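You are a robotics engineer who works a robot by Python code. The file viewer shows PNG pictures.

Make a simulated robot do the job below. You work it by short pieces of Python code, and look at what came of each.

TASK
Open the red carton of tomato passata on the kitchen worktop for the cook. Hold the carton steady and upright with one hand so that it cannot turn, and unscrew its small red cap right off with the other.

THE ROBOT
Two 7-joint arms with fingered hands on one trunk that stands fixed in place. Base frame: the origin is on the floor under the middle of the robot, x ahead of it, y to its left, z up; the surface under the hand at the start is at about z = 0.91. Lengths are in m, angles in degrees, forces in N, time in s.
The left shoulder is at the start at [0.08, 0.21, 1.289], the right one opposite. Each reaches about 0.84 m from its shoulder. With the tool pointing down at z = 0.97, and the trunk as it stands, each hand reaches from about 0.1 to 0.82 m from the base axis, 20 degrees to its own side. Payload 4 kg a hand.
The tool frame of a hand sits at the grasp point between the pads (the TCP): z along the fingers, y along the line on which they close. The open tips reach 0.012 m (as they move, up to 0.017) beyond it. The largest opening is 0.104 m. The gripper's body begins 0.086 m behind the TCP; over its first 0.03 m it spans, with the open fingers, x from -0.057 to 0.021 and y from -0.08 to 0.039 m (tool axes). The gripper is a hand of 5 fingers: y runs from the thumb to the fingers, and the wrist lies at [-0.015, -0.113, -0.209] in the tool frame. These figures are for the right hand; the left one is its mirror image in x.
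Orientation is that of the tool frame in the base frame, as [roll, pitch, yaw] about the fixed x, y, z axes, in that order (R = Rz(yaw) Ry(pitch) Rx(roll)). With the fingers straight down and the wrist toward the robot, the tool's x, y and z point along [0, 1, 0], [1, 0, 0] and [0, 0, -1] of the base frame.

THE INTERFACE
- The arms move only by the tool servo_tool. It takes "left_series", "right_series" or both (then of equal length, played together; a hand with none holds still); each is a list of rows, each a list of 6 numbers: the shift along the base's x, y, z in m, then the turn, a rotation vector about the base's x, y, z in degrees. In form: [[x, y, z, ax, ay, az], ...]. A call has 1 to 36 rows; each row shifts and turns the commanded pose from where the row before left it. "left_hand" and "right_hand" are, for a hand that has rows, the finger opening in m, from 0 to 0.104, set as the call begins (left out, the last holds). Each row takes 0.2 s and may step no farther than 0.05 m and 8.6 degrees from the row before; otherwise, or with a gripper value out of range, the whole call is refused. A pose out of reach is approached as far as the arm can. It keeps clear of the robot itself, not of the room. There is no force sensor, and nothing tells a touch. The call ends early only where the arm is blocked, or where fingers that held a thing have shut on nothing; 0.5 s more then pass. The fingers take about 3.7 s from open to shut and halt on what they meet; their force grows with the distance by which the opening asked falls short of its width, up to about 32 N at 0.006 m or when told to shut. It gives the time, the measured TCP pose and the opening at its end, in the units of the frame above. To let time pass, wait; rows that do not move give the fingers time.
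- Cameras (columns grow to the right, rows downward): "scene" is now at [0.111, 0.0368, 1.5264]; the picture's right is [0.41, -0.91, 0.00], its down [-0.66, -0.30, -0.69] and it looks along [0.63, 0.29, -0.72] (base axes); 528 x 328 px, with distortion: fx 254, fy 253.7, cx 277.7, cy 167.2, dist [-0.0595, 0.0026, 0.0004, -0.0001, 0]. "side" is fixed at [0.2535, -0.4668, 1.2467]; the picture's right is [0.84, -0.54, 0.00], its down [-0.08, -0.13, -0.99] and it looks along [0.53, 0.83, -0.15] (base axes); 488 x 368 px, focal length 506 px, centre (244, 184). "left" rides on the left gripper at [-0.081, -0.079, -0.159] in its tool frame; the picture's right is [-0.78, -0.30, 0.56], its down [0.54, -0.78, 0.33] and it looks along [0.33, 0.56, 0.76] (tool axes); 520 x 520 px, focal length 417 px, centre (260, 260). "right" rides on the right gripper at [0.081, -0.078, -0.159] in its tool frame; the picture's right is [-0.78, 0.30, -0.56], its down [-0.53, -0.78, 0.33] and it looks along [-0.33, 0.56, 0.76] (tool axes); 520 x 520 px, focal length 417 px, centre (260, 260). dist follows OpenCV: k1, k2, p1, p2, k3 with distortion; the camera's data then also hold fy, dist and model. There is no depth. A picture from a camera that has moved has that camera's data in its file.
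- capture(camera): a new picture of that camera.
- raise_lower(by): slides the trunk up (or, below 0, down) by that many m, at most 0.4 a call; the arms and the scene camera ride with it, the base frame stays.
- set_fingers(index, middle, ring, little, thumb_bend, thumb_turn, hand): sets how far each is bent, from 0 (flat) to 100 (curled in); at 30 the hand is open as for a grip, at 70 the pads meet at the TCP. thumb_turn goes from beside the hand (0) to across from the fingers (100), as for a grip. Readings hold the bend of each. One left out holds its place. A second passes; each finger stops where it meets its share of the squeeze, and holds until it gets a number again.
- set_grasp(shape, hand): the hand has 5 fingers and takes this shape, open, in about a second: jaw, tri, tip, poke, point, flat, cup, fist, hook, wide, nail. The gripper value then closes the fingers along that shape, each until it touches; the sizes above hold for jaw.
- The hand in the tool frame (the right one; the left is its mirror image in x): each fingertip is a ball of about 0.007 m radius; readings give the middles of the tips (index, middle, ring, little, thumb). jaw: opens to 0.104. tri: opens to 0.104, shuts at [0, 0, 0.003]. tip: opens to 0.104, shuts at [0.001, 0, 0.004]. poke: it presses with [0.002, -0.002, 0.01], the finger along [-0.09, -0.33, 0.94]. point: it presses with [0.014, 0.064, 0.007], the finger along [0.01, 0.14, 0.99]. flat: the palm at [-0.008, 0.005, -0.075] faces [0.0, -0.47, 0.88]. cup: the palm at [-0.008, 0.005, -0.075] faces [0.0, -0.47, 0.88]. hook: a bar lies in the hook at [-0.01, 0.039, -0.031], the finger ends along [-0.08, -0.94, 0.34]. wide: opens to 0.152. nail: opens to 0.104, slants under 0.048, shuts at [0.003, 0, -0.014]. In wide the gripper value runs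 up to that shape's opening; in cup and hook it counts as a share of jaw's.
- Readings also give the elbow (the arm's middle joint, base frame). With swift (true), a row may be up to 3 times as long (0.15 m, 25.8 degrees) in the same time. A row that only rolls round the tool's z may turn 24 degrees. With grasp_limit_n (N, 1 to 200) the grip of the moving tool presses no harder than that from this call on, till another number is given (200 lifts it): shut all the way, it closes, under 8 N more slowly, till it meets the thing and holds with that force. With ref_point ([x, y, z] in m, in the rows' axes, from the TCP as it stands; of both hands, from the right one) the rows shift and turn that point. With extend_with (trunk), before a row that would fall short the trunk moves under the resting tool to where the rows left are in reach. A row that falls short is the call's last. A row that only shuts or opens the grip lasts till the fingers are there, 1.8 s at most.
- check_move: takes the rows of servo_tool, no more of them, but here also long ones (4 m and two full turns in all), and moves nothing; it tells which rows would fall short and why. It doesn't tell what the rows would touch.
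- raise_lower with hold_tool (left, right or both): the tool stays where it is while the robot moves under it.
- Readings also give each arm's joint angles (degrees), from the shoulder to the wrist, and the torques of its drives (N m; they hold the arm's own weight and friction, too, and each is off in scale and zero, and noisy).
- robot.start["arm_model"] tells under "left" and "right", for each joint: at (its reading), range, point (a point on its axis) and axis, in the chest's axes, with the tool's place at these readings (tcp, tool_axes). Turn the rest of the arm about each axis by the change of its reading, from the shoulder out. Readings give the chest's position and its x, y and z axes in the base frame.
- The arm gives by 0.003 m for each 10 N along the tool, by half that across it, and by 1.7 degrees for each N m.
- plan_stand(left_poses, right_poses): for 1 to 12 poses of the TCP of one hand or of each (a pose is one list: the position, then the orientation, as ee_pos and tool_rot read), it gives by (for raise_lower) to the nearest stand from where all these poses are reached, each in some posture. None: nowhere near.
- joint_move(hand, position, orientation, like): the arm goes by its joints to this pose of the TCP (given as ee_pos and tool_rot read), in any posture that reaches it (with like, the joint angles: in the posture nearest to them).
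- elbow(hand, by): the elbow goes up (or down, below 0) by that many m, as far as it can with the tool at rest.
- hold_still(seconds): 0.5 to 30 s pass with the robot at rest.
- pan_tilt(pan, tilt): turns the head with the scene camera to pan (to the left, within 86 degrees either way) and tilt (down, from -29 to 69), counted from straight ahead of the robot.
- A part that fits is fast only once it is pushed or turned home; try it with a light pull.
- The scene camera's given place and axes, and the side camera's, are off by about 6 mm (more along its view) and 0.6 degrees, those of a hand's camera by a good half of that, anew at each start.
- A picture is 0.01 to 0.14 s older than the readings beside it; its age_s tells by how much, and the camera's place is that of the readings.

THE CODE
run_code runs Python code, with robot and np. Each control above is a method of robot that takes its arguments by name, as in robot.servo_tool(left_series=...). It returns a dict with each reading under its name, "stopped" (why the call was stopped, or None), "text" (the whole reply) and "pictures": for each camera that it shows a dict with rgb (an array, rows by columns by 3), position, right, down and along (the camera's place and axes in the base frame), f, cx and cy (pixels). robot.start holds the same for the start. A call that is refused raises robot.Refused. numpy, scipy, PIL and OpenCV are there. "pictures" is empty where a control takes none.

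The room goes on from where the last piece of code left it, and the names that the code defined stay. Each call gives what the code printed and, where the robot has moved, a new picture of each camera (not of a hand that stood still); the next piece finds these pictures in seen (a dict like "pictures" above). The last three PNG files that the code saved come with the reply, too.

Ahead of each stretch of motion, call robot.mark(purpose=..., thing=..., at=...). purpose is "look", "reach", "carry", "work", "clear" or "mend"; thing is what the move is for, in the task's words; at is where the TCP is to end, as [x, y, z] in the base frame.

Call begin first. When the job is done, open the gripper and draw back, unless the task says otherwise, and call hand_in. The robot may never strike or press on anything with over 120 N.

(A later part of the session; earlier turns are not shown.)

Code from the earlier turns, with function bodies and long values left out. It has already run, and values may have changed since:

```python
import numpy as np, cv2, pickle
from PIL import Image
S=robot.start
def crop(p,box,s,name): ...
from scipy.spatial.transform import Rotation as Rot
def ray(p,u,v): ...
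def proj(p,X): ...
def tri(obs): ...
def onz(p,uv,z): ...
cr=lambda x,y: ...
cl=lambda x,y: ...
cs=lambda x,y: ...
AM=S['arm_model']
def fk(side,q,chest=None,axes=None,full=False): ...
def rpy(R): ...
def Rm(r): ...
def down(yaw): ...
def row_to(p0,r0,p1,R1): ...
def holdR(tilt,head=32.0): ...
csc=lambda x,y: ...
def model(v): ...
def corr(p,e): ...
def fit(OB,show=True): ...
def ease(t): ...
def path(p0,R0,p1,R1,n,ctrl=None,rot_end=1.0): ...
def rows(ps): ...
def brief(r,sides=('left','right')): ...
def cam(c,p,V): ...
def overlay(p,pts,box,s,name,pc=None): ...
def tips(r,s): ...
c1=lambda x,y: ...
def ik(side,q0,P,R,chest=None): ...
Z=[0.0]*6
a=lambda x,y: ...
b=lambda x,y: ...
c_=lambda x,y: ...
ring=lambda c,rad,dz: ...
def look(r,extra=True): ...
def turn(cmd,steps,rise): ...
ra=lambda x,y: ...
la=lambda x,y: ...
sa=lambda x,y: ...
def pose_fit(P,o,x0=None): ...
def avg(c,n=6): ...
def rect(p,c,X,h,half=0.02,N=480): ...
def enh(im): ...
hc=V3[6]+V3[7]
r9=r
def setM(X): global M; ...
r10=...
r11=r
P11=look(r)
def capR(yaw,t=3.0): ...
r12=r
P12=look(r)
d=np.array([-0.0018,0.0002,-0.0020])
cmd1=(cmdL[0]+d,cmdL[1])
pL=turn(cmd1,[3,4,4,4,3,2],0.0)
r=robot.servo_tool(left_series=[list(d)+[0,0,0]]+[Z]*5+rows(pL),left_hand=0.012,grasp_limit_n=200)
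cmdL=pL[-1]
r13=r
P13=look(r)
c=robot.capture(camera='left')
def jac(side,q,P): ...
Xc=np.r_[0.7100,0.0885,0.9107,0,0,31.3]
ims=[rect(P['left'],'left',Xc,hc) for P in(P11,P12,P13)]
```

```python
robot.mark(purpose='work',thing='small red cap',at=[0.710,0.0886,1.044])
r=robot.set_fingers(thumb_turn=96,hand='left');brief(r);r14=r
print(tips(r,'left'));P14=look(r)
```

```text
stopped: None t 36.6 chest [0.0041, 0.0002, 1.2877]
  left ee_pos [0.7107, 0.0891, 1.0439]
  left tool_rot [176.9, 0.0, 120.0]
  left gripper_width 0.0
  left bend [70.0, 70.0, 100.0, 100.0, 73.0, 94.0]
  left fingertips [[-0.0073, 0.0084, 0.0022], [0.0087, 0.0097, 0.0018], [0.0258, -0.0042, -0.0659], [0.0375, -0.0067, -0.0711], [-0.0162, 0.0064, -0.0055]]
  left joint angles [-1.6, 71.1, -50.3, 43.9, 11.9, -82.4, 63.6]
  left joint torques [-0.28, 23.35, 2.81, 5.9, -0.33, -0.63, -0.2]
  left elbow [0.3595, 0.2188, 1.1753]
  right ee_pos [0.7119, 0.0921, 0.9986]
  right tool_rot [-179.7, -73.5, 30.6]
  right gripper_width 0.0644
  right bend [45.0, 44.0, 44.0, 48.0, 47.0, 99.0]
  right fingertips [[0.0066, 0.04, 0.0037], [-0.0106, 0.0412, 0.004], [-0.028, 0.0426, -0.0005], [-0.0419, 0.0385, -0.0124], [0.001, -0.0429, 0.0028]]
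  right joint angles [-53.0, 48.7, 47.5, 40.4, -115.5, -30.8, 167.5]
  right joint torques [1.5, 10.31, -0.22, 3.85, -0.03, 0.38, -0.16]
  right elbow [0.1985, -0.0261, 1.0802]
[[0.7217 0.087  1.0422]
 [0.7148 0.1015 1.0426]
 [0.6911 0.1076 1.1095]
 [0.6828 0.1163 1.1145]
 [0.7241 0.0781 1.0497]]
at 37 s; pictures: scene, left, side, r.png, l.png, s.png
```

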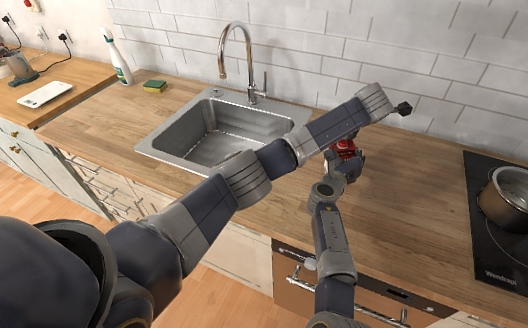

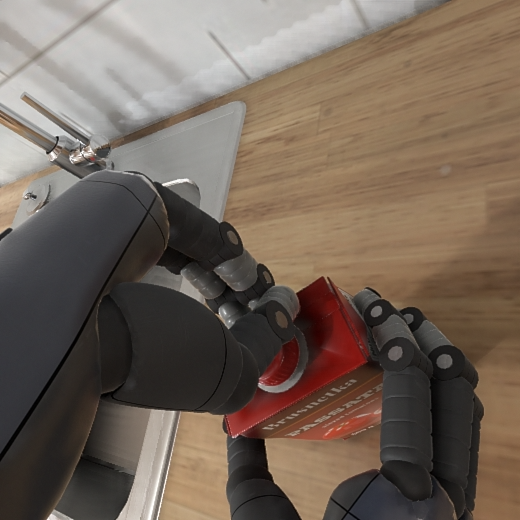

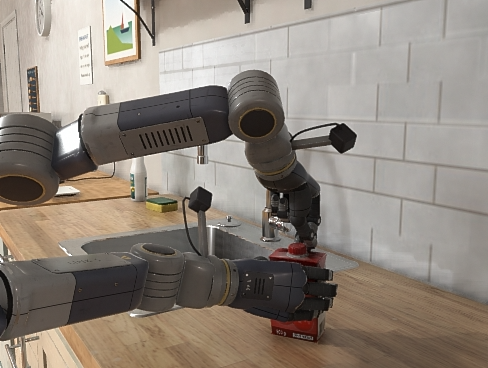

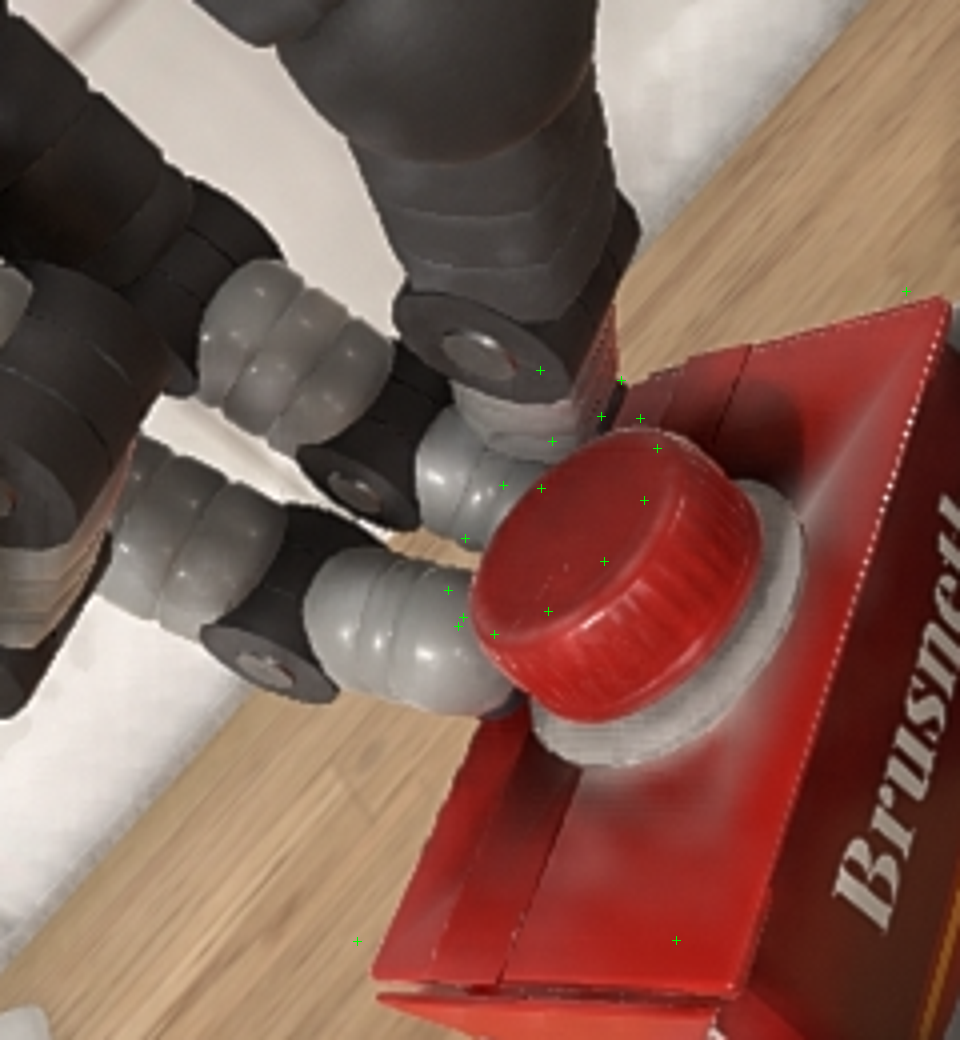

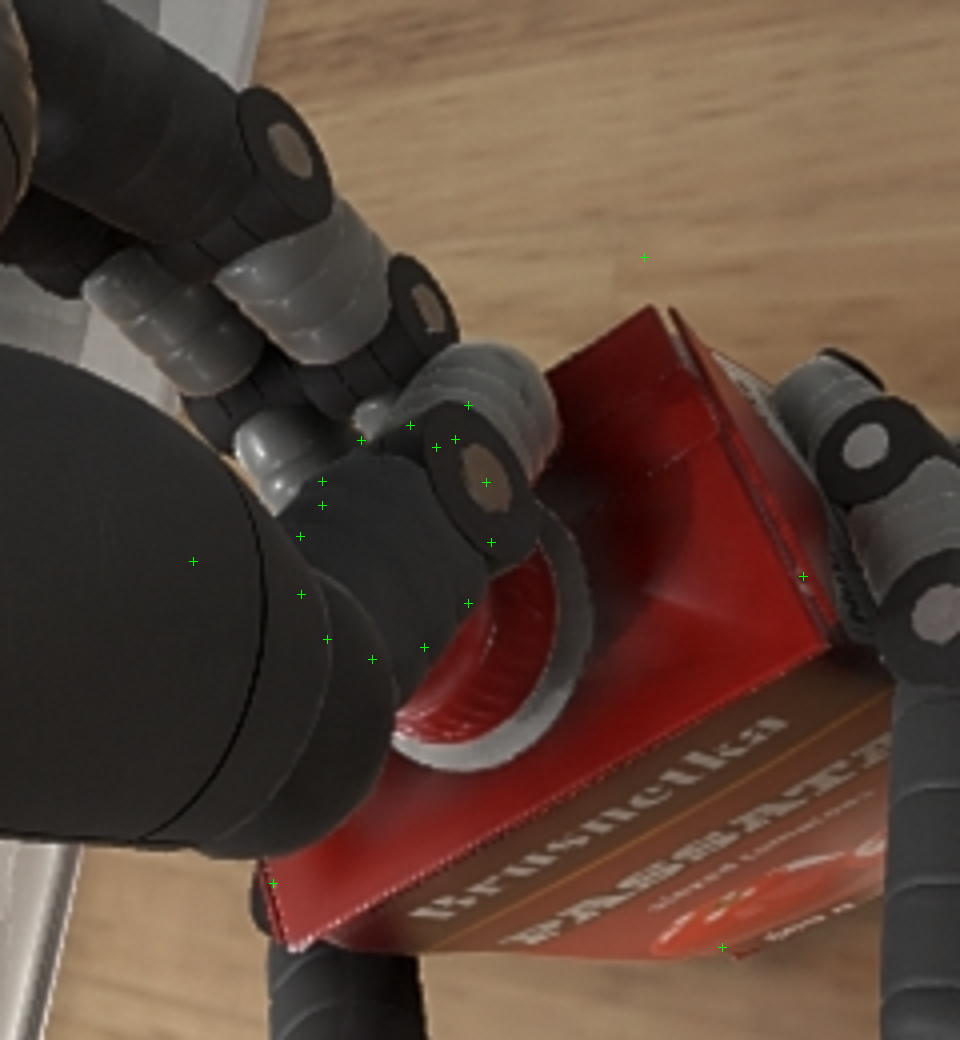

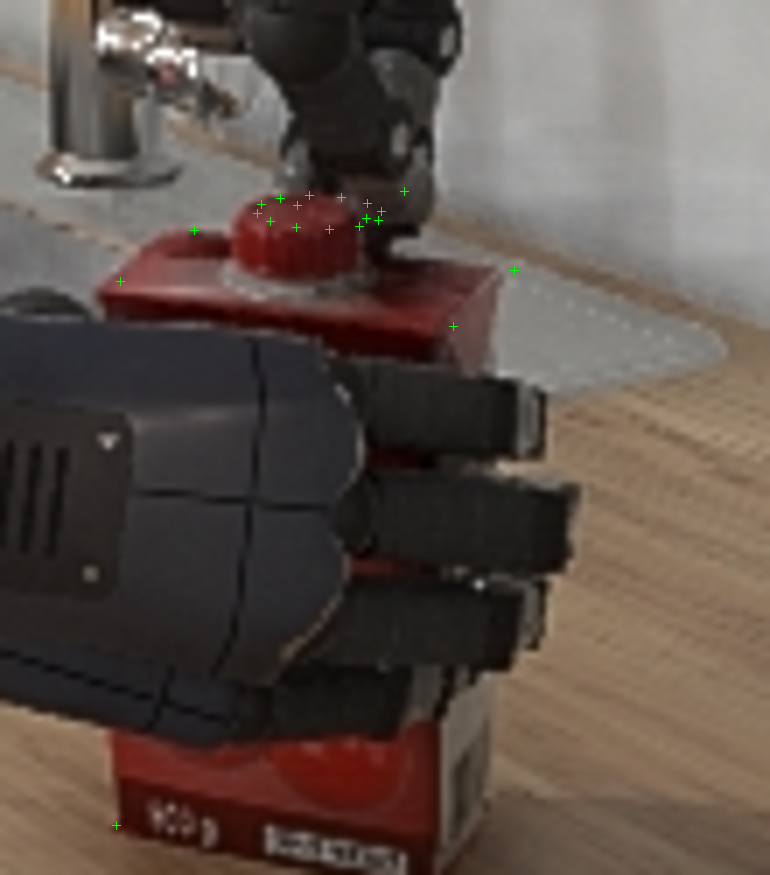

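```python
from scipy.optimize import root
def sim(shape,N,mu,x0,x1,th1,kt=2.3,Fmax=100,kf=1.0,kty=0.8,thmax=50,kc=(3,1),y0=0):
    # tool plane, mm and N; the cap spins relative to the hand so that the thumb is dragged to +x
    rc=12.3;fx={'tri':[-8.9,8.9],'jaw':[-6,11.2],'tip':[0]}[shape];nf=len(fx)
    rb=np.array([6.8]*nf+[7.5]);R=rc+rb;kn=14.;ks=30.
    K=np.array([[15,kf]]*nf+[[kt,kty]])
    T0=np.array([[x,y0+np.sqrt((R[i]-N/nf/kn)**2-(x-x0)**2)] for i,x in enumerate(fx)]+[[0,y0-np.sqrt((R[-1]-N/kn)**2-x0**2)]])
    F0=np.array([[0,-N/nf]]*nf+[[0,N]]);T=T0.copy();c=np.array([x0,y0],float);ft=np.zeros(nf+1);out=[];nsub=120
    d=T-c;ang=np.arctan2(d[:,1],d[:,0])
    for k in range(-3*nsub,thmax*nsub+1):
        th=max(k,0)/nsub;dth=np.radians(1/nsub) if k>0 else 0
        cn=np.array([x0+(x1-x0)*min(1,th/th1),y0])
        d=T-c;L=np.hypot(*d.T);n=d/L[:,None];t=np.c_[-n[:,1],n[:,0]];a=np.arctan2(d[:,1],d[:,0])
        da=(a-ang+np.pi)%(2*np.pi)-np.pi;ang=a
        fn=np.maximum(0,kn*(R-L));ft=np.clip(ft+ks*(rc*dth-L*da),-mu*fn,mu*fn)
        Fc=fn[:,None]*n+ft[:,None]*t;Fs=F0-K*(T-T0);Fs[-1,0]=np.clip(Fs[-1,0],-Fmax,Fmax)
        net=-Fc.sum(0);T=T+0.008*(Fc+Fs);c=c+0.004*(net-np.array(kc)*(c-cn))
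        if k>=0 and k%nsub==0: out.append((th,ft.sum()*rc/1000,*net,c[0],T[-1,0]))
    return np.array(out)
print('check against the 20 degree try (torque 0.2, thumb 5.2, cap x -0.5)')
for N,mu in((22,.4),(16,.5),(12,.6),(22,.7),(22,1.0)): print(N,mu,sim('tri',N,mu,0,0,1,thmax=20)[-1].round(2))
for shape,x0,x1,th1 in(('tri',0,0,1),('jaw',2.6,2.6,1),('jaw',2.6,6,20),('jaw',2.6,9,30),('jaw',6,6,1),('jaw',6,9,20),('tip',0,5,25)):
    print(shape,x0,x1)
    for N,mu in((32,.4),(32,.6),(16,.55)):
        o=sim(shape,N,mu,x0,x1,th1,thmax=45);print('   ',N,mu,'torque',o[10::10,1].round(2),'net x',o[10::10,2].round(0),'thumb',o[10::10,5].round(1))
```

```text
check against the 20 degree try (torque 0.2, thumb 5.2, cap x -0.5)
22 0.4 [20.    0.23  3.81  0.26  1.35  5.35]
16 0.5 [20.    0.22  1.85  0.1   0.71  4.71]
12 0.6 [20.    0.21  0.83  0.04  0.35  4.36]
22 0.7 [20.    0.28  5.89  0.36  1.91  5.87]
22 1.0 [20.    0.3   6.5   0.29  2.12  6.05]
tri 0 0
    32 0.4 torque [0.12 0.21 0.28 0.31] net x [3. 5. 7. 9.] thumb [ 2.9  5.8  8.4 10.8]
    32 0.6 torque [0.14 0.23 0.3  0.33] net x [ 4.  6.  8. 10.] thumb [ 3.2  6.   8.6 11. ]
    16 0.55 torque [0.17 0.25 0.23 0.22] net x [ 3.  3. -1. -4.] thumb [2.9 5.2 5.9 6.6]
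jaw 2.6 2.6
    32 0.4 torque [0.18 0.28 0.35 0.28] net x [ 3.  6.  8. 12.] thumb [2.8 5.7 8.4 7. ]
    32 0.6 torque [0.2  0.3  0.37 0.42] net x [ 4.  6.  8. 10.] thumb [ 3.1  5.9  8.6 11.2]
    16 0.55 torque [0.19 0.23 0.22 0.22] net x [ 3.  8. 12. 16.] thumb [2.9 2.9 1.7 0.8]
jaw 2.6 6
    32 0.4 torque [0.16 0.24 0.08 0.07] net x [-1. -2.  5.  8.] thumb [ 3.2  6.4 -0.6 -0. ]
    32 0.6 torque [0.17 0.26 0.34 0.39] net x [-0. -1.  1.  2.] thumb [ 3.4  6.7  9.4 11.9]
    16 0.55 torque [0.17 0.13 0.14 0.16] net x [-1.  0.  5.  9.] thumb [3.2 2.2 1.  0.2]
jaw 2.6 9
    32 0.4 torque [0.15 0.22 0.02 0.05] net x [-2. -4.  6.  5.] thumb [ 3.3  6.6 -4.7 -0. ]
    32 0.6 torque [0.16 0.25 0.31 0.37] net x [-1. -3. -6. -5.] thumb [ 3.4  6.8 10.1 12.6]
    16 0.55 torque [0.16 0.11 0.06 0.1 ] net x [-2. -2. -1.  4.] thumb [ 3.3  2.   0.5 -0.6]
jaw 6 6
    32 0.4 torque [0.08 0.09 0.1  0.1 ] net x [13. 15. 16. 16.] thumb [-0.3 -0.  -0.  -0. ]
    32 0.6 torque [0.2  0.28 0.18 0.11] net x [ 5.  6. 12. 16.] thumb [ 2.9  5.6  0.9 -0. ]
    16 0.55 torque [0.13 0.13 0.14 0.15] net x [ 4.  8. 12. 14.] thumb [ 1.2  0.3 -0.3 -0.8]
jaw 6 9
    32 0.4 torque [0.07 0.06 0.06 0.06] net x [11.  8.  8.  8.] thumb [-0. -0. -0. -0.]
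    32 0.6 torque [0.17 0.04 0.09 0.09] net x [ 1.  7. 10.  9.] thumb [ 3.2 -1.6 -0.  -0. ]
    16 0.55 torque [0.09 0.07 0.12 0.14] net x [ 2.  4.  9. 10.] thumb [ 0.9 -0.5 -1.4 -1.7]
tip 0 5
    32 0.4 torque [0.1  0.19 0.27 0.35] net x [-1. -2. -2.  2.] thumb [ 3.5  7.  10.3 13.1]
    32 0.6 torque [0.1  0.19 0.27 0.35] net x [-1. -2. -2.  2.] thumb [ 3.5  7.  10.3 13.1]
    16 0.55 torque [0.15 0.17 0.12 0.12] net x [-1. -1.  3.  8.] thumb [3.4 4.3 2.3 1. ]
at 37 s; pictures: none, as the robot has not moved
```

```python
yt=cmdL[1][:,1]*[1,1,0]
pL=path(cmdL[0],cmdL[1],cmdL[0]+0.004*yt+[0,0,0.028],cmdL[1],5,ctrl=cmdL[0]+0.012*yt+[0,0,0.004])
robot.mark(purpose='mend',thing='small red cap',at=[float(x) for x in pL[-1][0]])
r=robot.servo_tool(left_series=rows(pL));cmdL=pL[-1];print(cmdL[0]);brief(r);r15=r
if r['stopped']: cmdL=(np.array(r['left_ee_pos']),Rm(r['left_tool_rot']))
if r['left_ee_pos'][2]>1.062:
    r=robot.set_grasp(shape='jaw',hand='left');brief(r,['left']);r16=r
P16=look(r)
```

```text
[0.7117 0.0906 1.07  ]
stopped: None t 38.8 chest [0.0042, 0.0007, 1.2877]
  left ee_pos [0.7122, 0.0906, 1.0713]
  left tool_rot [177.1, -0.1, 119.9]
  left gripper_width 0.0
  left bend [71.0, 73.0, 100.0, 100.0, 68.0, 94.0]
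  left fingertips [[-0.0066, 0.0062, 0.0019], [0.0088, 0.0026, -0.002], [0.0258, -0.0042, -0.0659], [0.0375, -0.0067, -0.0711], [-0.0154, 0.0057, -0.0063]]
  left joint angles [-1.8, 73.9, -49.1, 43.9, 12.7, -84.9, 61.6]
  left joint torques [0.22, 23.3, 2.54, 5.08, -1.14, 0.45, -0.03]
  left elbow [0.3652, 0.2167, 1.1947]
  right ee_pos [0.7138, 0.0915, 0.9969]
  right tool_rot [-179.9, -73.3, 30.7]
  right gripper_width 0.0642
  right bend [44.0, 44.0, 44.0, 48.0, 48.0, 99.0]
  right fingertips [[0.0062, 0.0394, 0.0041], [-0.011, 0.0418, 0.0045], [-0.028, 0.0426, -0.0005], [-0.0419, 0.0385, -0.0124], [0.0013, -0.0421, 0.0028]]
  right joint angles [-52.4, 49.1, 47.1, 39.4, -115.8, -31.1, 168.0]
  right joint torques [0.58, 10.0, -0.82, 3.96, -0.12, 0.05, 0.03]
  right elbow [0.2009, -0.0269, 1.0834]
stopped: None t 39.7 chest [0.0042, 0.0007, 1.2877]
  left ee_pos [0.7122, 0.0906, 1.0712]
  left tool_rot [177.1, -0.1, 119.9]
  left gripper_width 0.0979
  left bend [34.0, 33.0, 34.0, 44.0, 34.0, 97.0]
  left fingertips [[-0.0059, 0.052, 0.0052], [0.0106, 0.0545, 0.0053], [0.0272, 0.0539, 0.0015], [0.0437, 0.0436, -0.0131], [-0.001, -0.0555, 0.0031]]
  left joint angles [-1.8, 73.9, -49.1, 43.9, 12.7, -84.9, 61.6]
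  left joint torques [0.26, 24.05, 2.52, 4.89, -1.31, 0.51, -0.03]
  left elbow [0.3652, 0.2167, 1.1947]
at 40 s; pictures: scene, left, side, r.png, l.png, s.png
```

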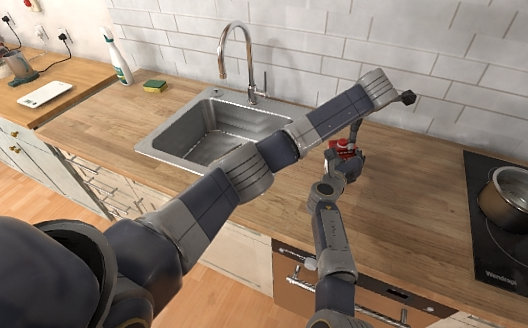

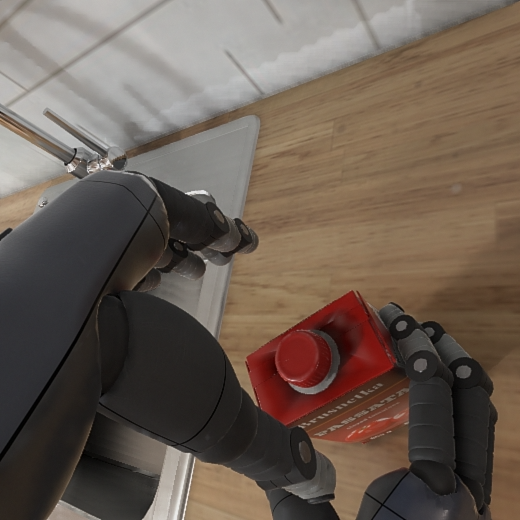

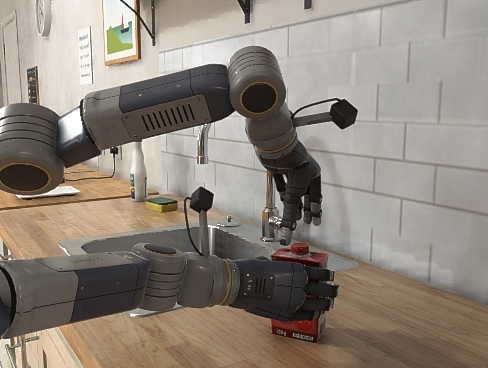

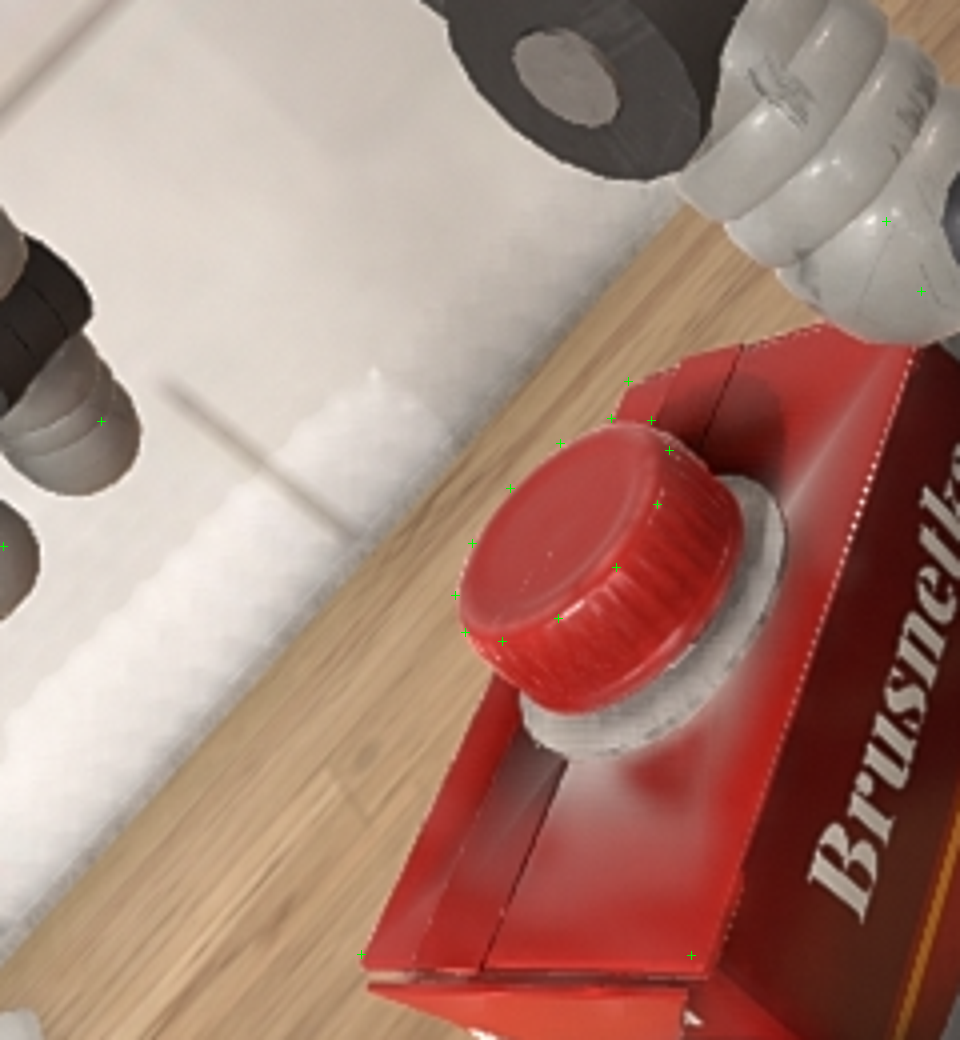

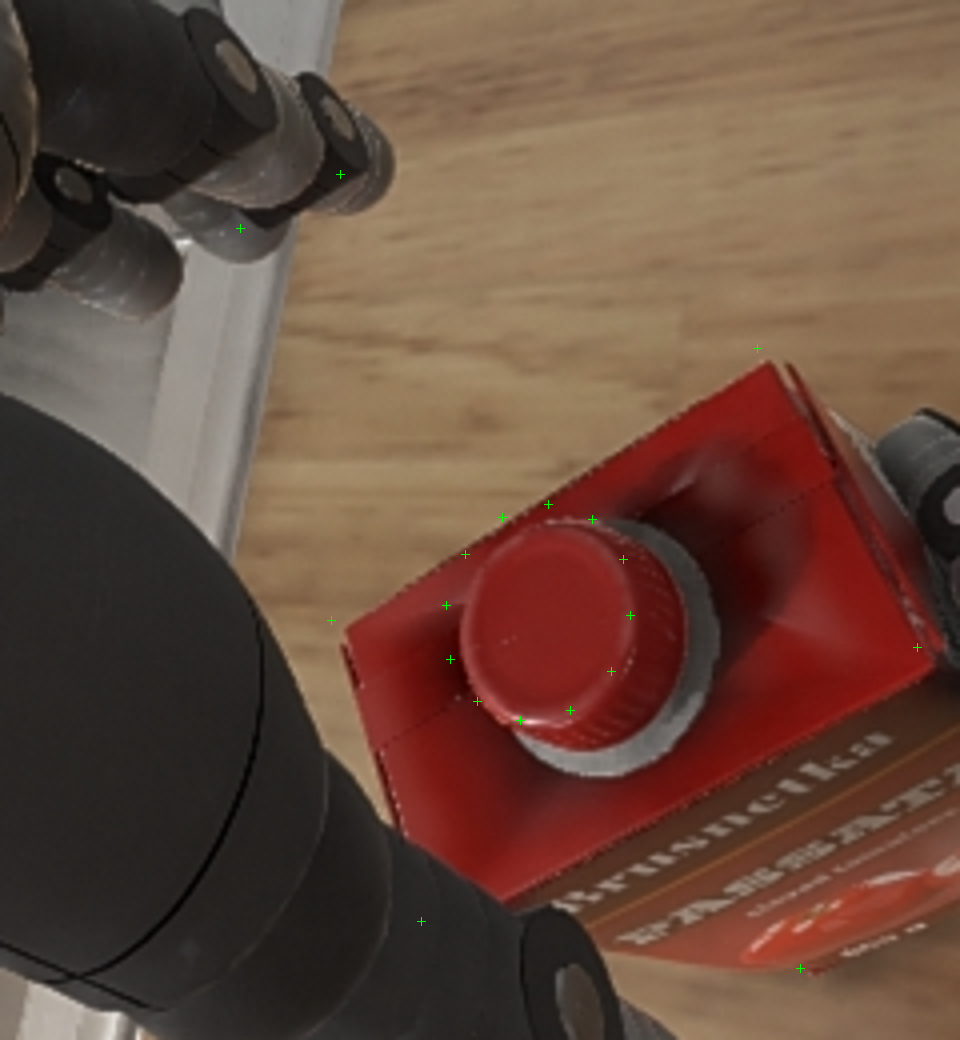

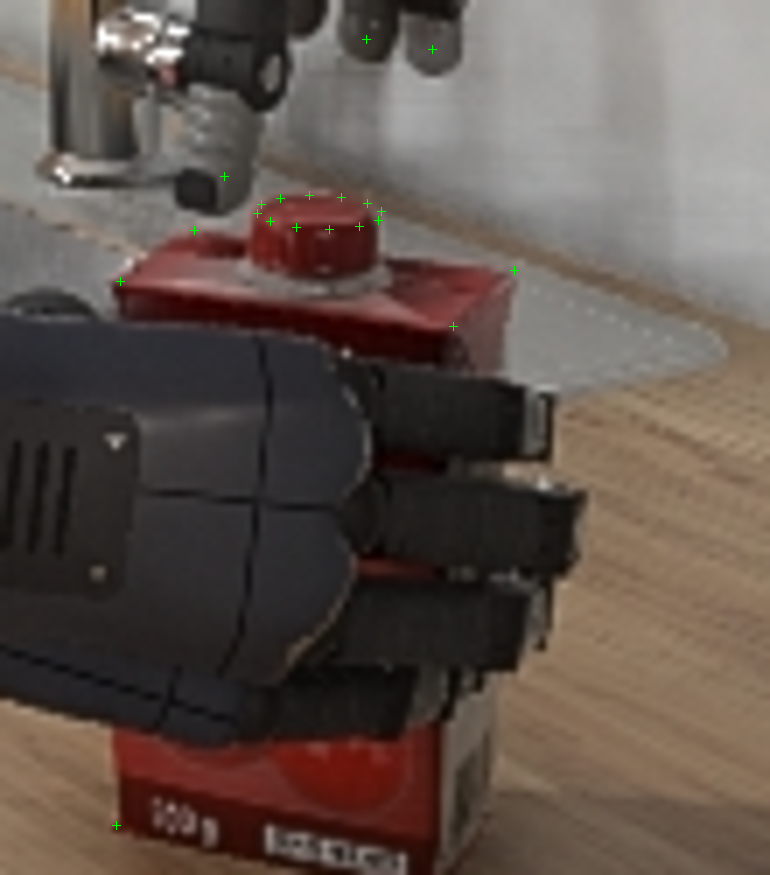

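```python
AX=np.array([0.7088,0.0883,0])
def gpose(yaw,z,t=4.0,xc=0.0026,yc=0.0):
    R=capR(yaw,t);p=AX-R@[xc,yc,0.0035];p[2]=z;return p,R
g=gpose(8,1.0422)
pL=path(cmdL[0],cmdL[1],*g,12,ctrl=g[0]+[0,0,0.02],rot_end=0.8)
robot.mark(purpose='reach',thing='small red cap',at=[float(x) for x in g[0]])
r=robot.servo_tool(left_series=rows(pL),left_hand=0.036);cmdL=pL[-1];print(cmdL[0]);brief(r,['left']);r17=r
P17={c:robot.capture(camera=c)['pictures'][c] for c in ('left','right')}
if not r['stopped'] and np.linalg.norm(np.array(r['left_ee_pos'])-cmdL[0]-[0.001,0,0.0015])<0.002:
    r=robot.servo_tool(left_series=[Z],left_hand=0.0,grasp_limit_n=200);brief(r);r18=r
print(tips(r,'left'));P18=look(r)
```

```text
[0.7089 0.0857 1.0422]
stopped: None t 42.8 chest [0.0024, 0.0001, 1.2893]
  left ee_pos [0.7093, 0.088, 1.0434]
  left tool_rot [176.0, -0.1, 98.3]
  left gripper_width 0.0354
  left bend [56.0, 57.0, 56.0, 56.0, 56.0, 100.0]
  left fingertips [[-0.0059, 0.0248, 0.0037], [0.0114, 0.0243, 0.004], [0.0278, 0.0255, 0.0003], [0.0425, 0.0279, -0.0118], [0.0, -0.0259, 0.003]]
  left joint angles [6.3, 66.9, -50.6, 54.1, 19.6, -73.2, 42.7]
  left joint torques [0.49, 21.91, 3.38, 5.6, -0.83, 0.63, -0.01]
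  left elbow [0.3473, 0.256, 1.1575]
[[0.7349 0.0858 1.0414]
 [0.7319 0.1028 1.0411]
 [0.7305 0.1192 1.0449]
 [0.7299 0.1339 1.0572]
 [0.6839 0.0843 1.0386]]
at 43 s; pictures: scene, left, side, r.png, l.png, s.png
```

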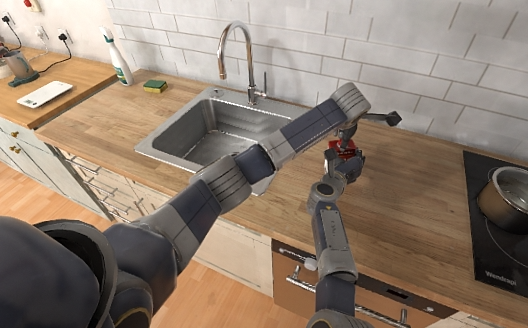

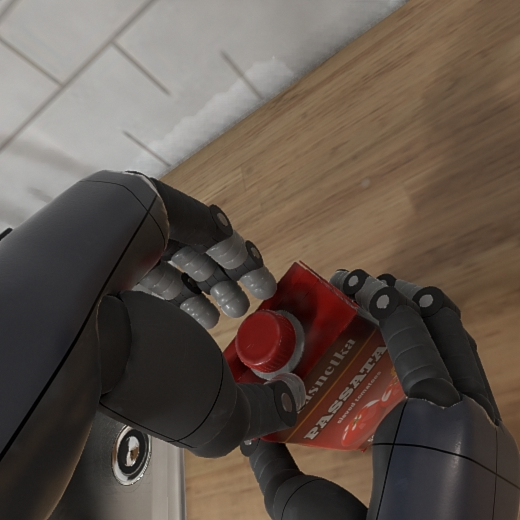

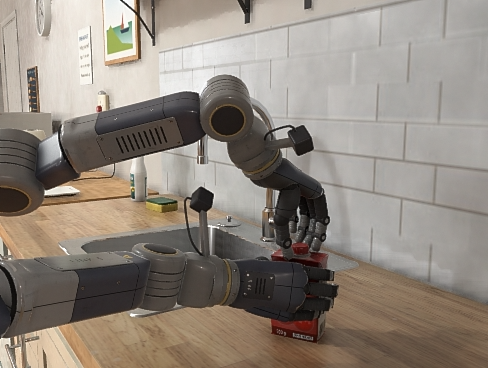

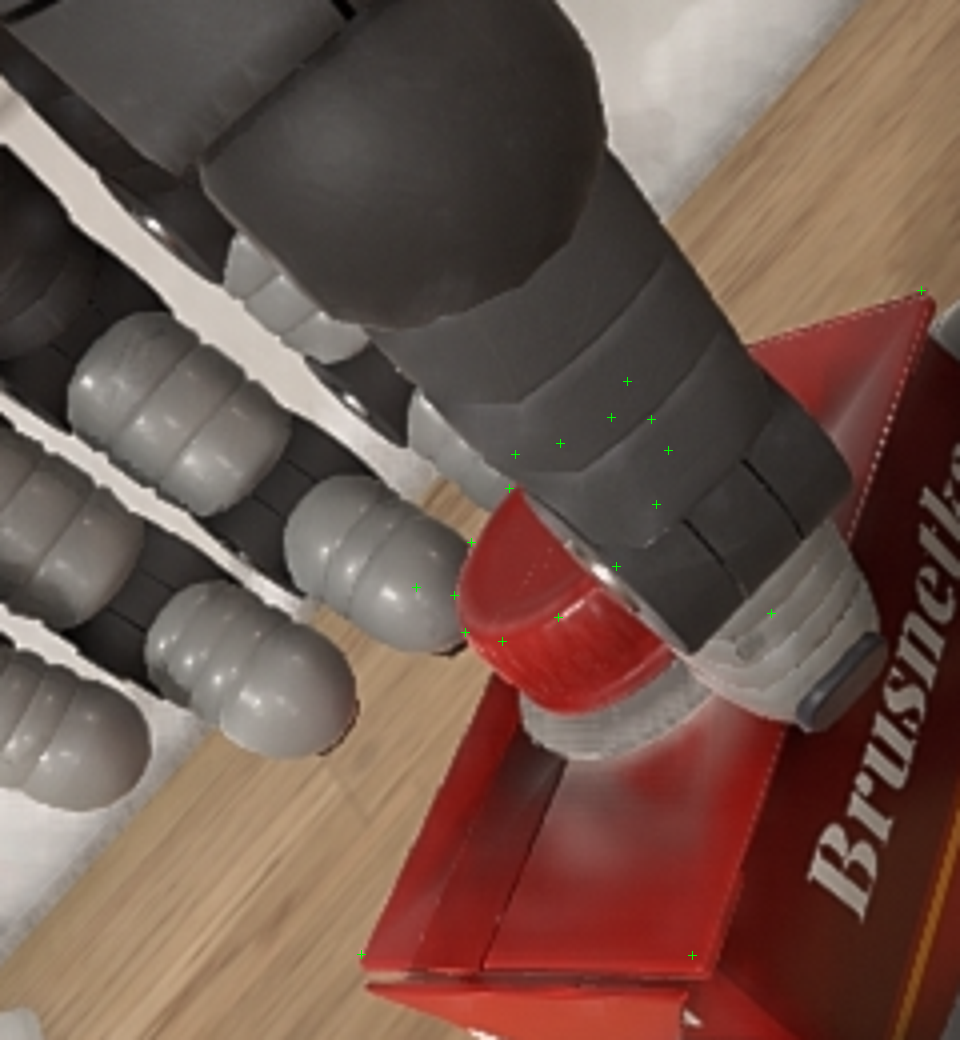

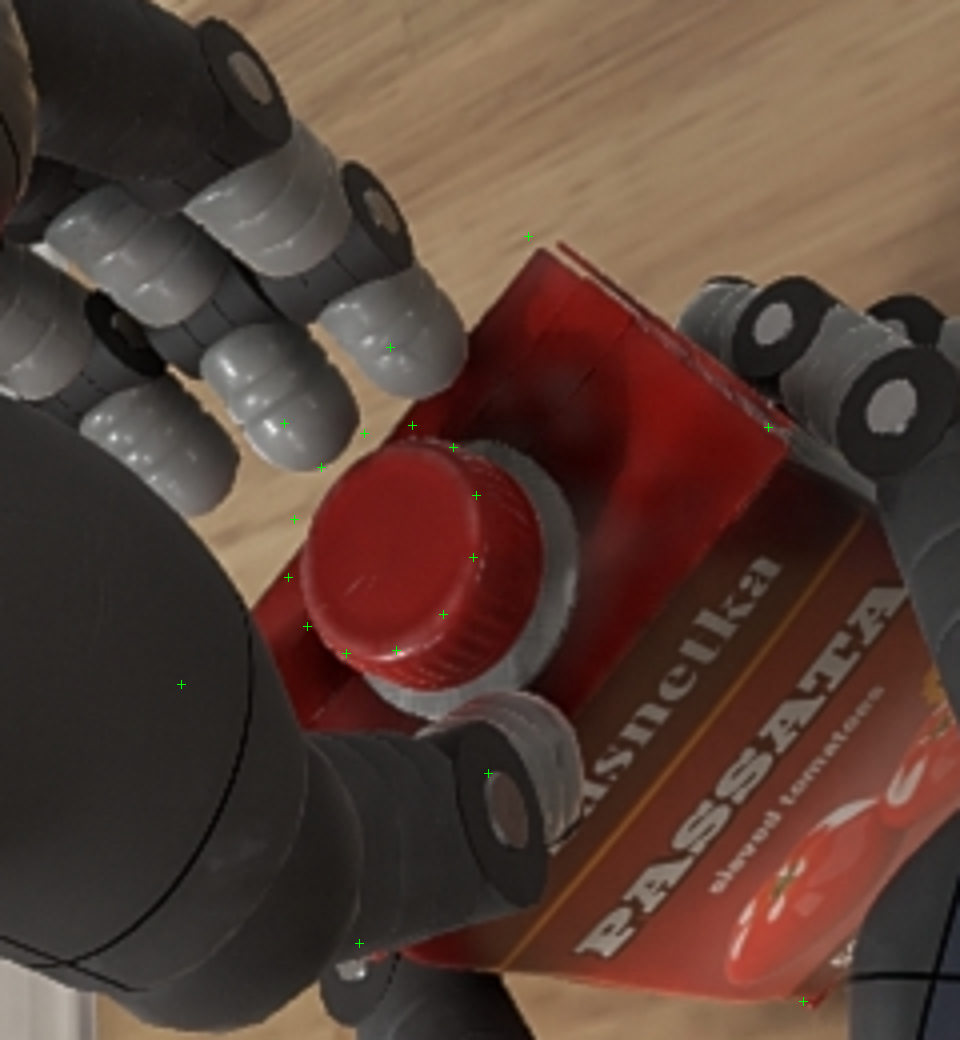

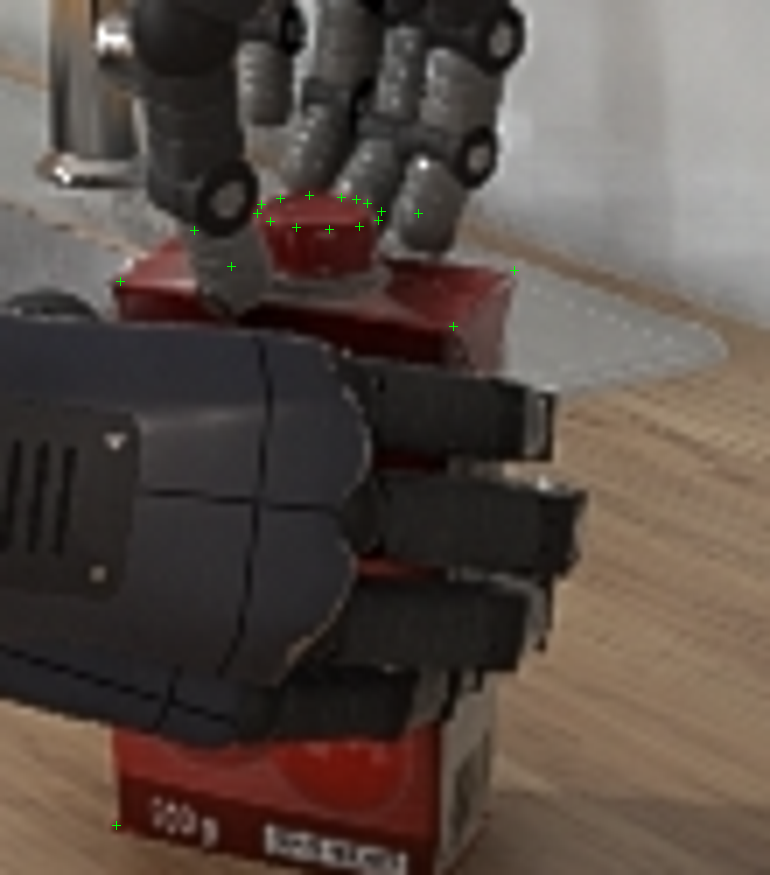

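```python
d=np.array([-0.0004,-0.0019,0.0005]);AX=AX+d*[1,1,0]
robot.mark(purpose='reach',thing='small red cap',at=[0.709,0.086,1.044])
r=robot.servo_tool(left_series=[list(d)+[0,0,0]]+[Z]*5,left_hand=0.0,grasp_limit_n=200);cmdL=(cmdL[0]+d,cmdL[1]);print(cmdL[0]);brief(r);r18=r
print(tips(r,'left'));P18=look(r)
```

```text
[0.7085 0.0838 1.0427]
stopped: None t 44.5 chest [0.0026, -0.0003, 1.2892]
  left ee_pos [0.7083, 0.0823, 1.044]
  left tool_rot [176.0, -0.1, 98.2]
  left gripper_width 0.0165
  left bend [64.0, 61.0, 67.0, 67.0, 63.0, 100.0]
  left fingertips [[-0.0054, 0.015, 0.004], [0.0119, 0.0177, 0.0046], [0.0268, 0.011, -0.0006], [0.0431, 0.0139, -0.0125], [-0.001, -0.0154, 0.0012]]
  left joint angles [6.0, 66.8, -50.6, 54.3, 19.5, -73.4, 43.0]
  left joint torques [1.62, 23.16, 3.94, 5.27, -1.8, 0.57, -0.1]
  left elbow [0.3475, 0.2557, 1.1599]
  right ee_pos [0.7156, 0.0908, 0.9963]
  right tool_rot [-179.9, -73.2, 30.8]
  right gripper_width 0.0647
  right bend [44.0, 44.0, 44.0, 48.0, 47.0, 99.0]
  right fingertips [[0.0059, 0.04, 0.0048], [-0.011, 0.0418, 0.0045], [-0.028, 0.0426, -0.0005], [-0.0419, 0.0385, -0.0124], [0.0013, -0.0421, 0.0028]]
  right joint angles [-52.2, 49.2, 46.8, 39.0, -116.0, -31.2, 168.4]
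  right joint torques [0.31, 9.7, 0.01, 4.61, 0.0, -0.17, -0.06]
  right elbow [0.204, -0.0282, 1.0845]
[[0.7242 0.0791 1.041 ]
 [0.7244 0.0966 1.0407]
 [0.7153 0.1104 1.0454]
 [0.715  0.1268 1.0575]
 [0.6933 0.0791 1.0417]]
at 44 s; pictures: scene, left, side, r.png, l.png, s.png
```

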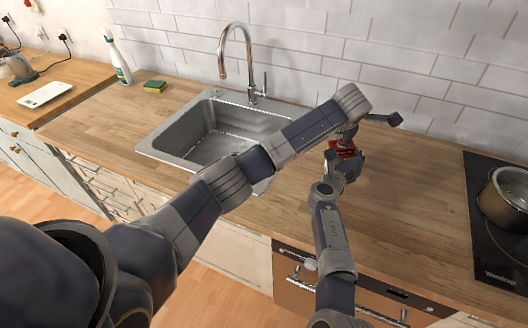

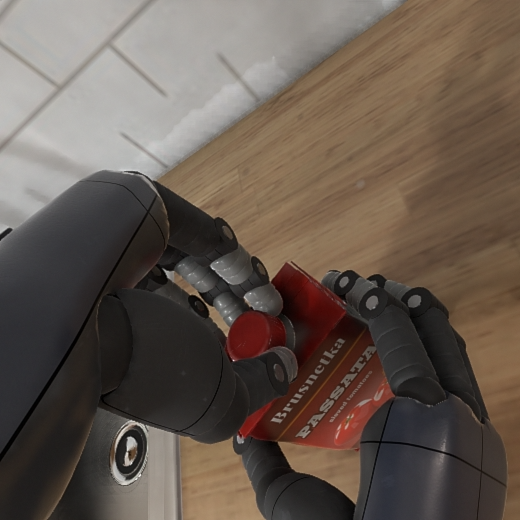

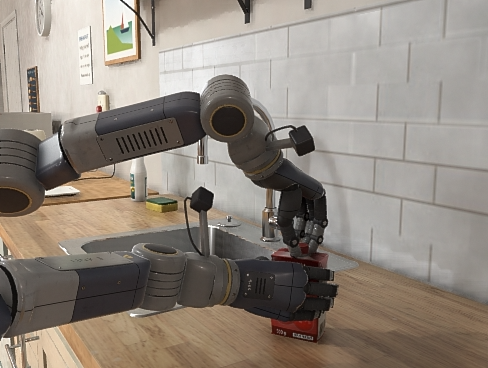

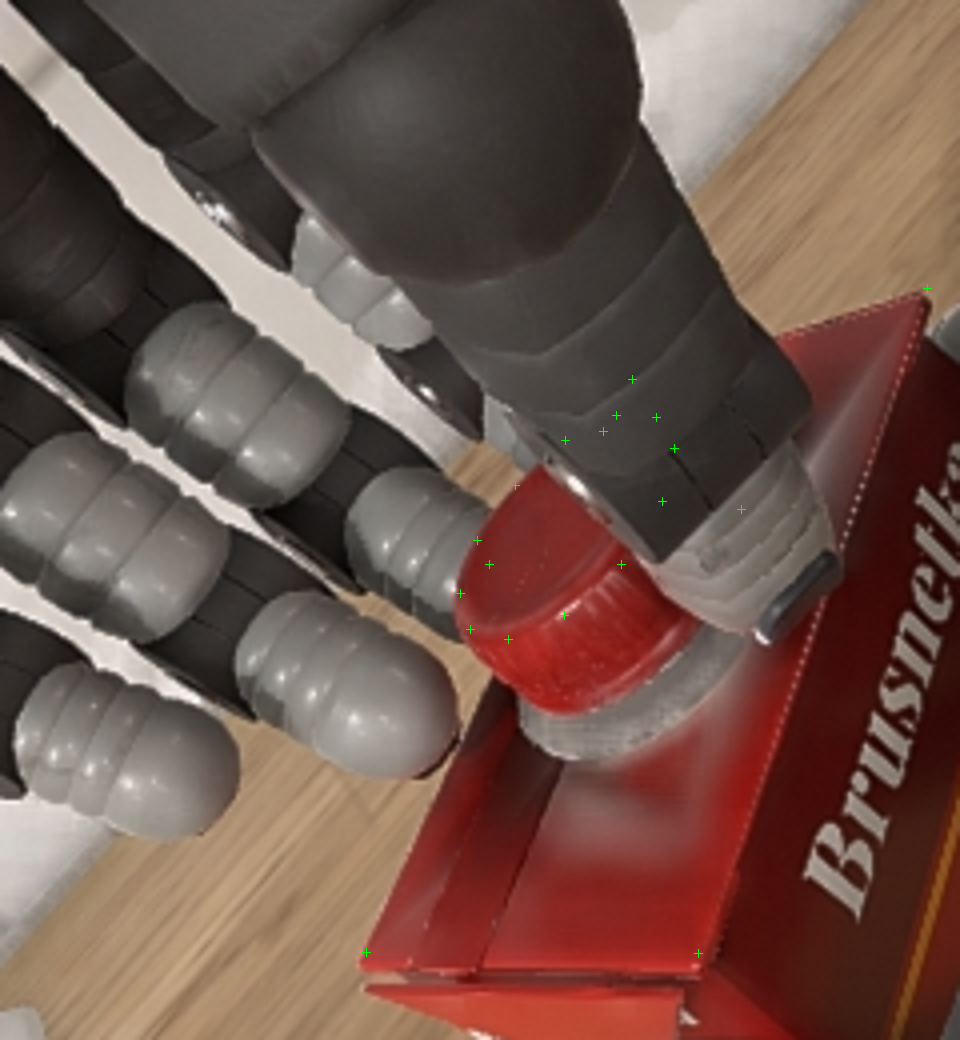

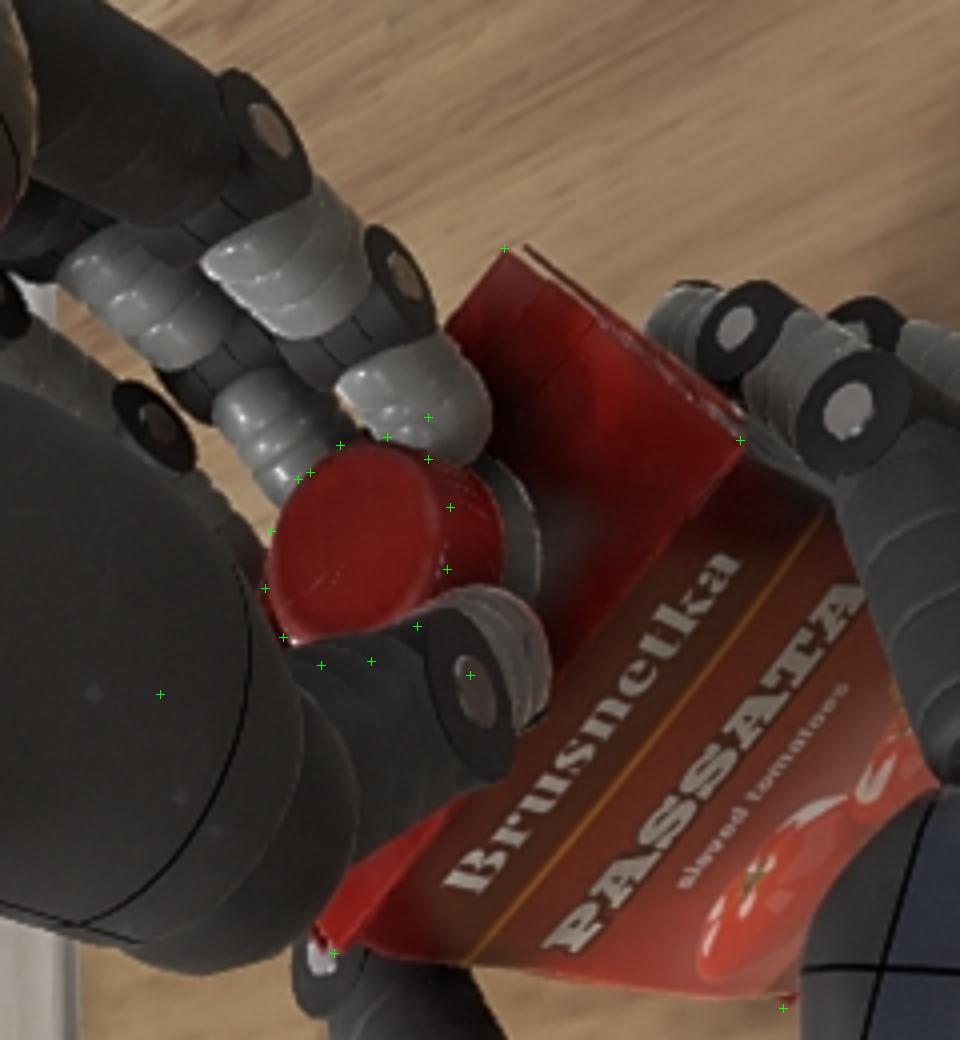

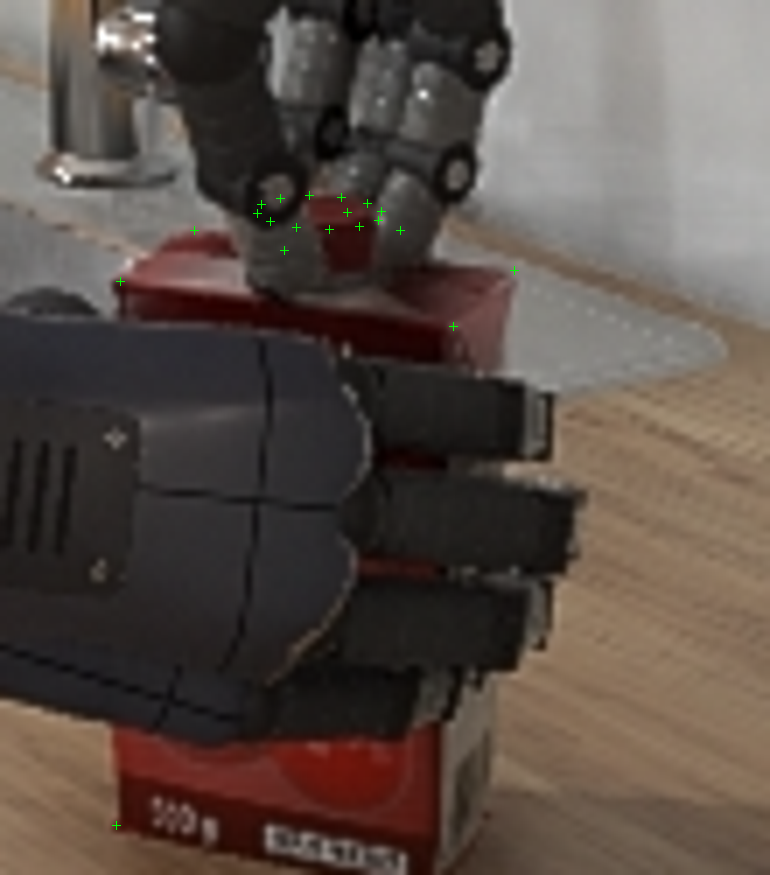

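```python
for N,mu in((32,.45),(32,.6),(20,.6),(32,1.0)):
    o=sim('jaw',N,mu,5.5,2.0,12,thmax=50,kf=0.5,kty=0.5);print('   ',N,mu,'torque',o[::10,1].round(2),'net x',o[::10,2].round(0),'thumb',o[::10,5].round(1))
# the cap's true axis in commanded coordinates
AX=(cmdL[0]+cmdL[1]@[0.0055,0.0008,0.0035])*[1,1,0]
yaws=8+np.cumsum([3,4,5,5,5,4,2])
pL=[cmdL]+[gpose(y,1.0424,xc=0.0055-0.003*min(1,(y-8)/12),yc=0.0008) for y in yaws]
print(np.array(rows(pL)))
robot.mark(purpose='work',thing='small red cap',at=[float(x) for x in pL[-1][0]])
r=robot.servo_tool(left_series=rows(pL));cmdL=pL[-1];print(cmdL[0]);brief(r);r19=r
print(tips(r,'left'));P19=look(r)
ims=[rect(P['left'],'left',Xc,hc) for P in(P13,P18,P19)]
Image.fromarray(np.vstack([np.hstack(ims),np.hstack([enh(i) for i in ims])])).save('s.png')
```

```text
32 0.45 torque [0.05 0.22 0.22 0.09 0.08 0.06] net x [ 1. 11. 16. 20. 22. 24.] thumb [-0.1  2.4  2.2 -0.  -0.  -0. ]
    32 0.6 torque [0.05 0.22 0.29 0.33 0.34 0.31] net x [ 0. 11. 14. 15. 16. 16.] thumb [-0.2  2.3  4.8  7.3  9.6 11.8]
    20 0.6 torque [0.03 0.21 0.26 0.23 0.21 0.19] net x [ 0. 10. 14. 18. 21. 24.] thumb [-0.1  2.2  3.3  1.7  0.6 -0.2]
    32 1.0 torque [0.05 0.26 0.34 0.39 0.4  0.39] net x [ 0. 12. 15. 17. 17. 18.] thumb [-0.2  2.6  5.2  7.8 10.1 12.2]
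[[ 0.0001  0.0007 -0.0003  0.     -0.      3.    ]
 [ 0.0001  0.001   0.      0.     -0.      4.    ]
 [-0.0001  0.0012  0.     -0.      0.      5.    ]
 [ 0.0002 -0.      0.      0.      0.      5.    ]
 [ 0.0002  0.      0.      0.     -0.      5.    ]
 [ 0.0002  0.      0.     -0.     -0.      4.    ]
 [ 0.0001  0.      0.     -0.      0.      2.    ]]
[0.7094 0.0867 1.0424]
stopped: None t 46.4 chest [0.0045, -0.0017, 1.2898]
  left ee_pos [0.7105, 0.084, 1.0425]
  left tool_rot [176.0, 0.3, 125.2]
  left gripper_width 0.0158
  left bend [68.0, 59.0, 67.0, 67.0, 63.0, 100.0]
  left fingertips [[-0.0067, 0.0117, 0.0028], [0.0108, 0.0205, 0.005], [0.0268, 0.011, -0.0006], [0.0431, 0.0139, -0.0125], [0.0065, -0.0144, 0.0017]]
  left joint angles [-4.5, 71.6, -49.5, 41.1, 8.7, -84.4, 68.9]
  left joint torques [2.82, 23.9, 2.34, 2.89, -2.62, -0.58, 0.06]
  left elbow [0.3644, 0.2022, 1.1813]
  right ee_pos [0.7144, 0.0937, 0.9985]
  right tool_rot [179.3, -73.3, 32.0]
  right gripper_width 0.0649
  right bend [45.0, 44.0, 44.0, 48.0, 47.0, 100.0]
  right fingertips [[0.0074, 0.041, 0.0049], [-0.0098, 0.0412, 0.0037], [-0.0273, 0.0417, -0.0002], [-0.0417, 0.0383, -0.012], [-0.0005, -0.0437, 0.0028]]
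  right joint angles [-52.3, 49.0, 46.7, 39.3, -116.1, -30.7, 168.2]
  right joint torques [2.32, 8.7, 0.87, 4.73, 0.16, -0.79, 0.02]
  right elbow [0.1991, -0.0308, 1.082]
[[0.7241 0.0854 1.0406]
 [0.7213 0.1048 1.0389]
 [0.704  0.1122 1.0437]
 [0.6962 0.1268 1.0557]
 [0.6951 0.0811 1.0398]]
at 46 s; pictures: scene, left, side, r.png, l.png, s.png
```

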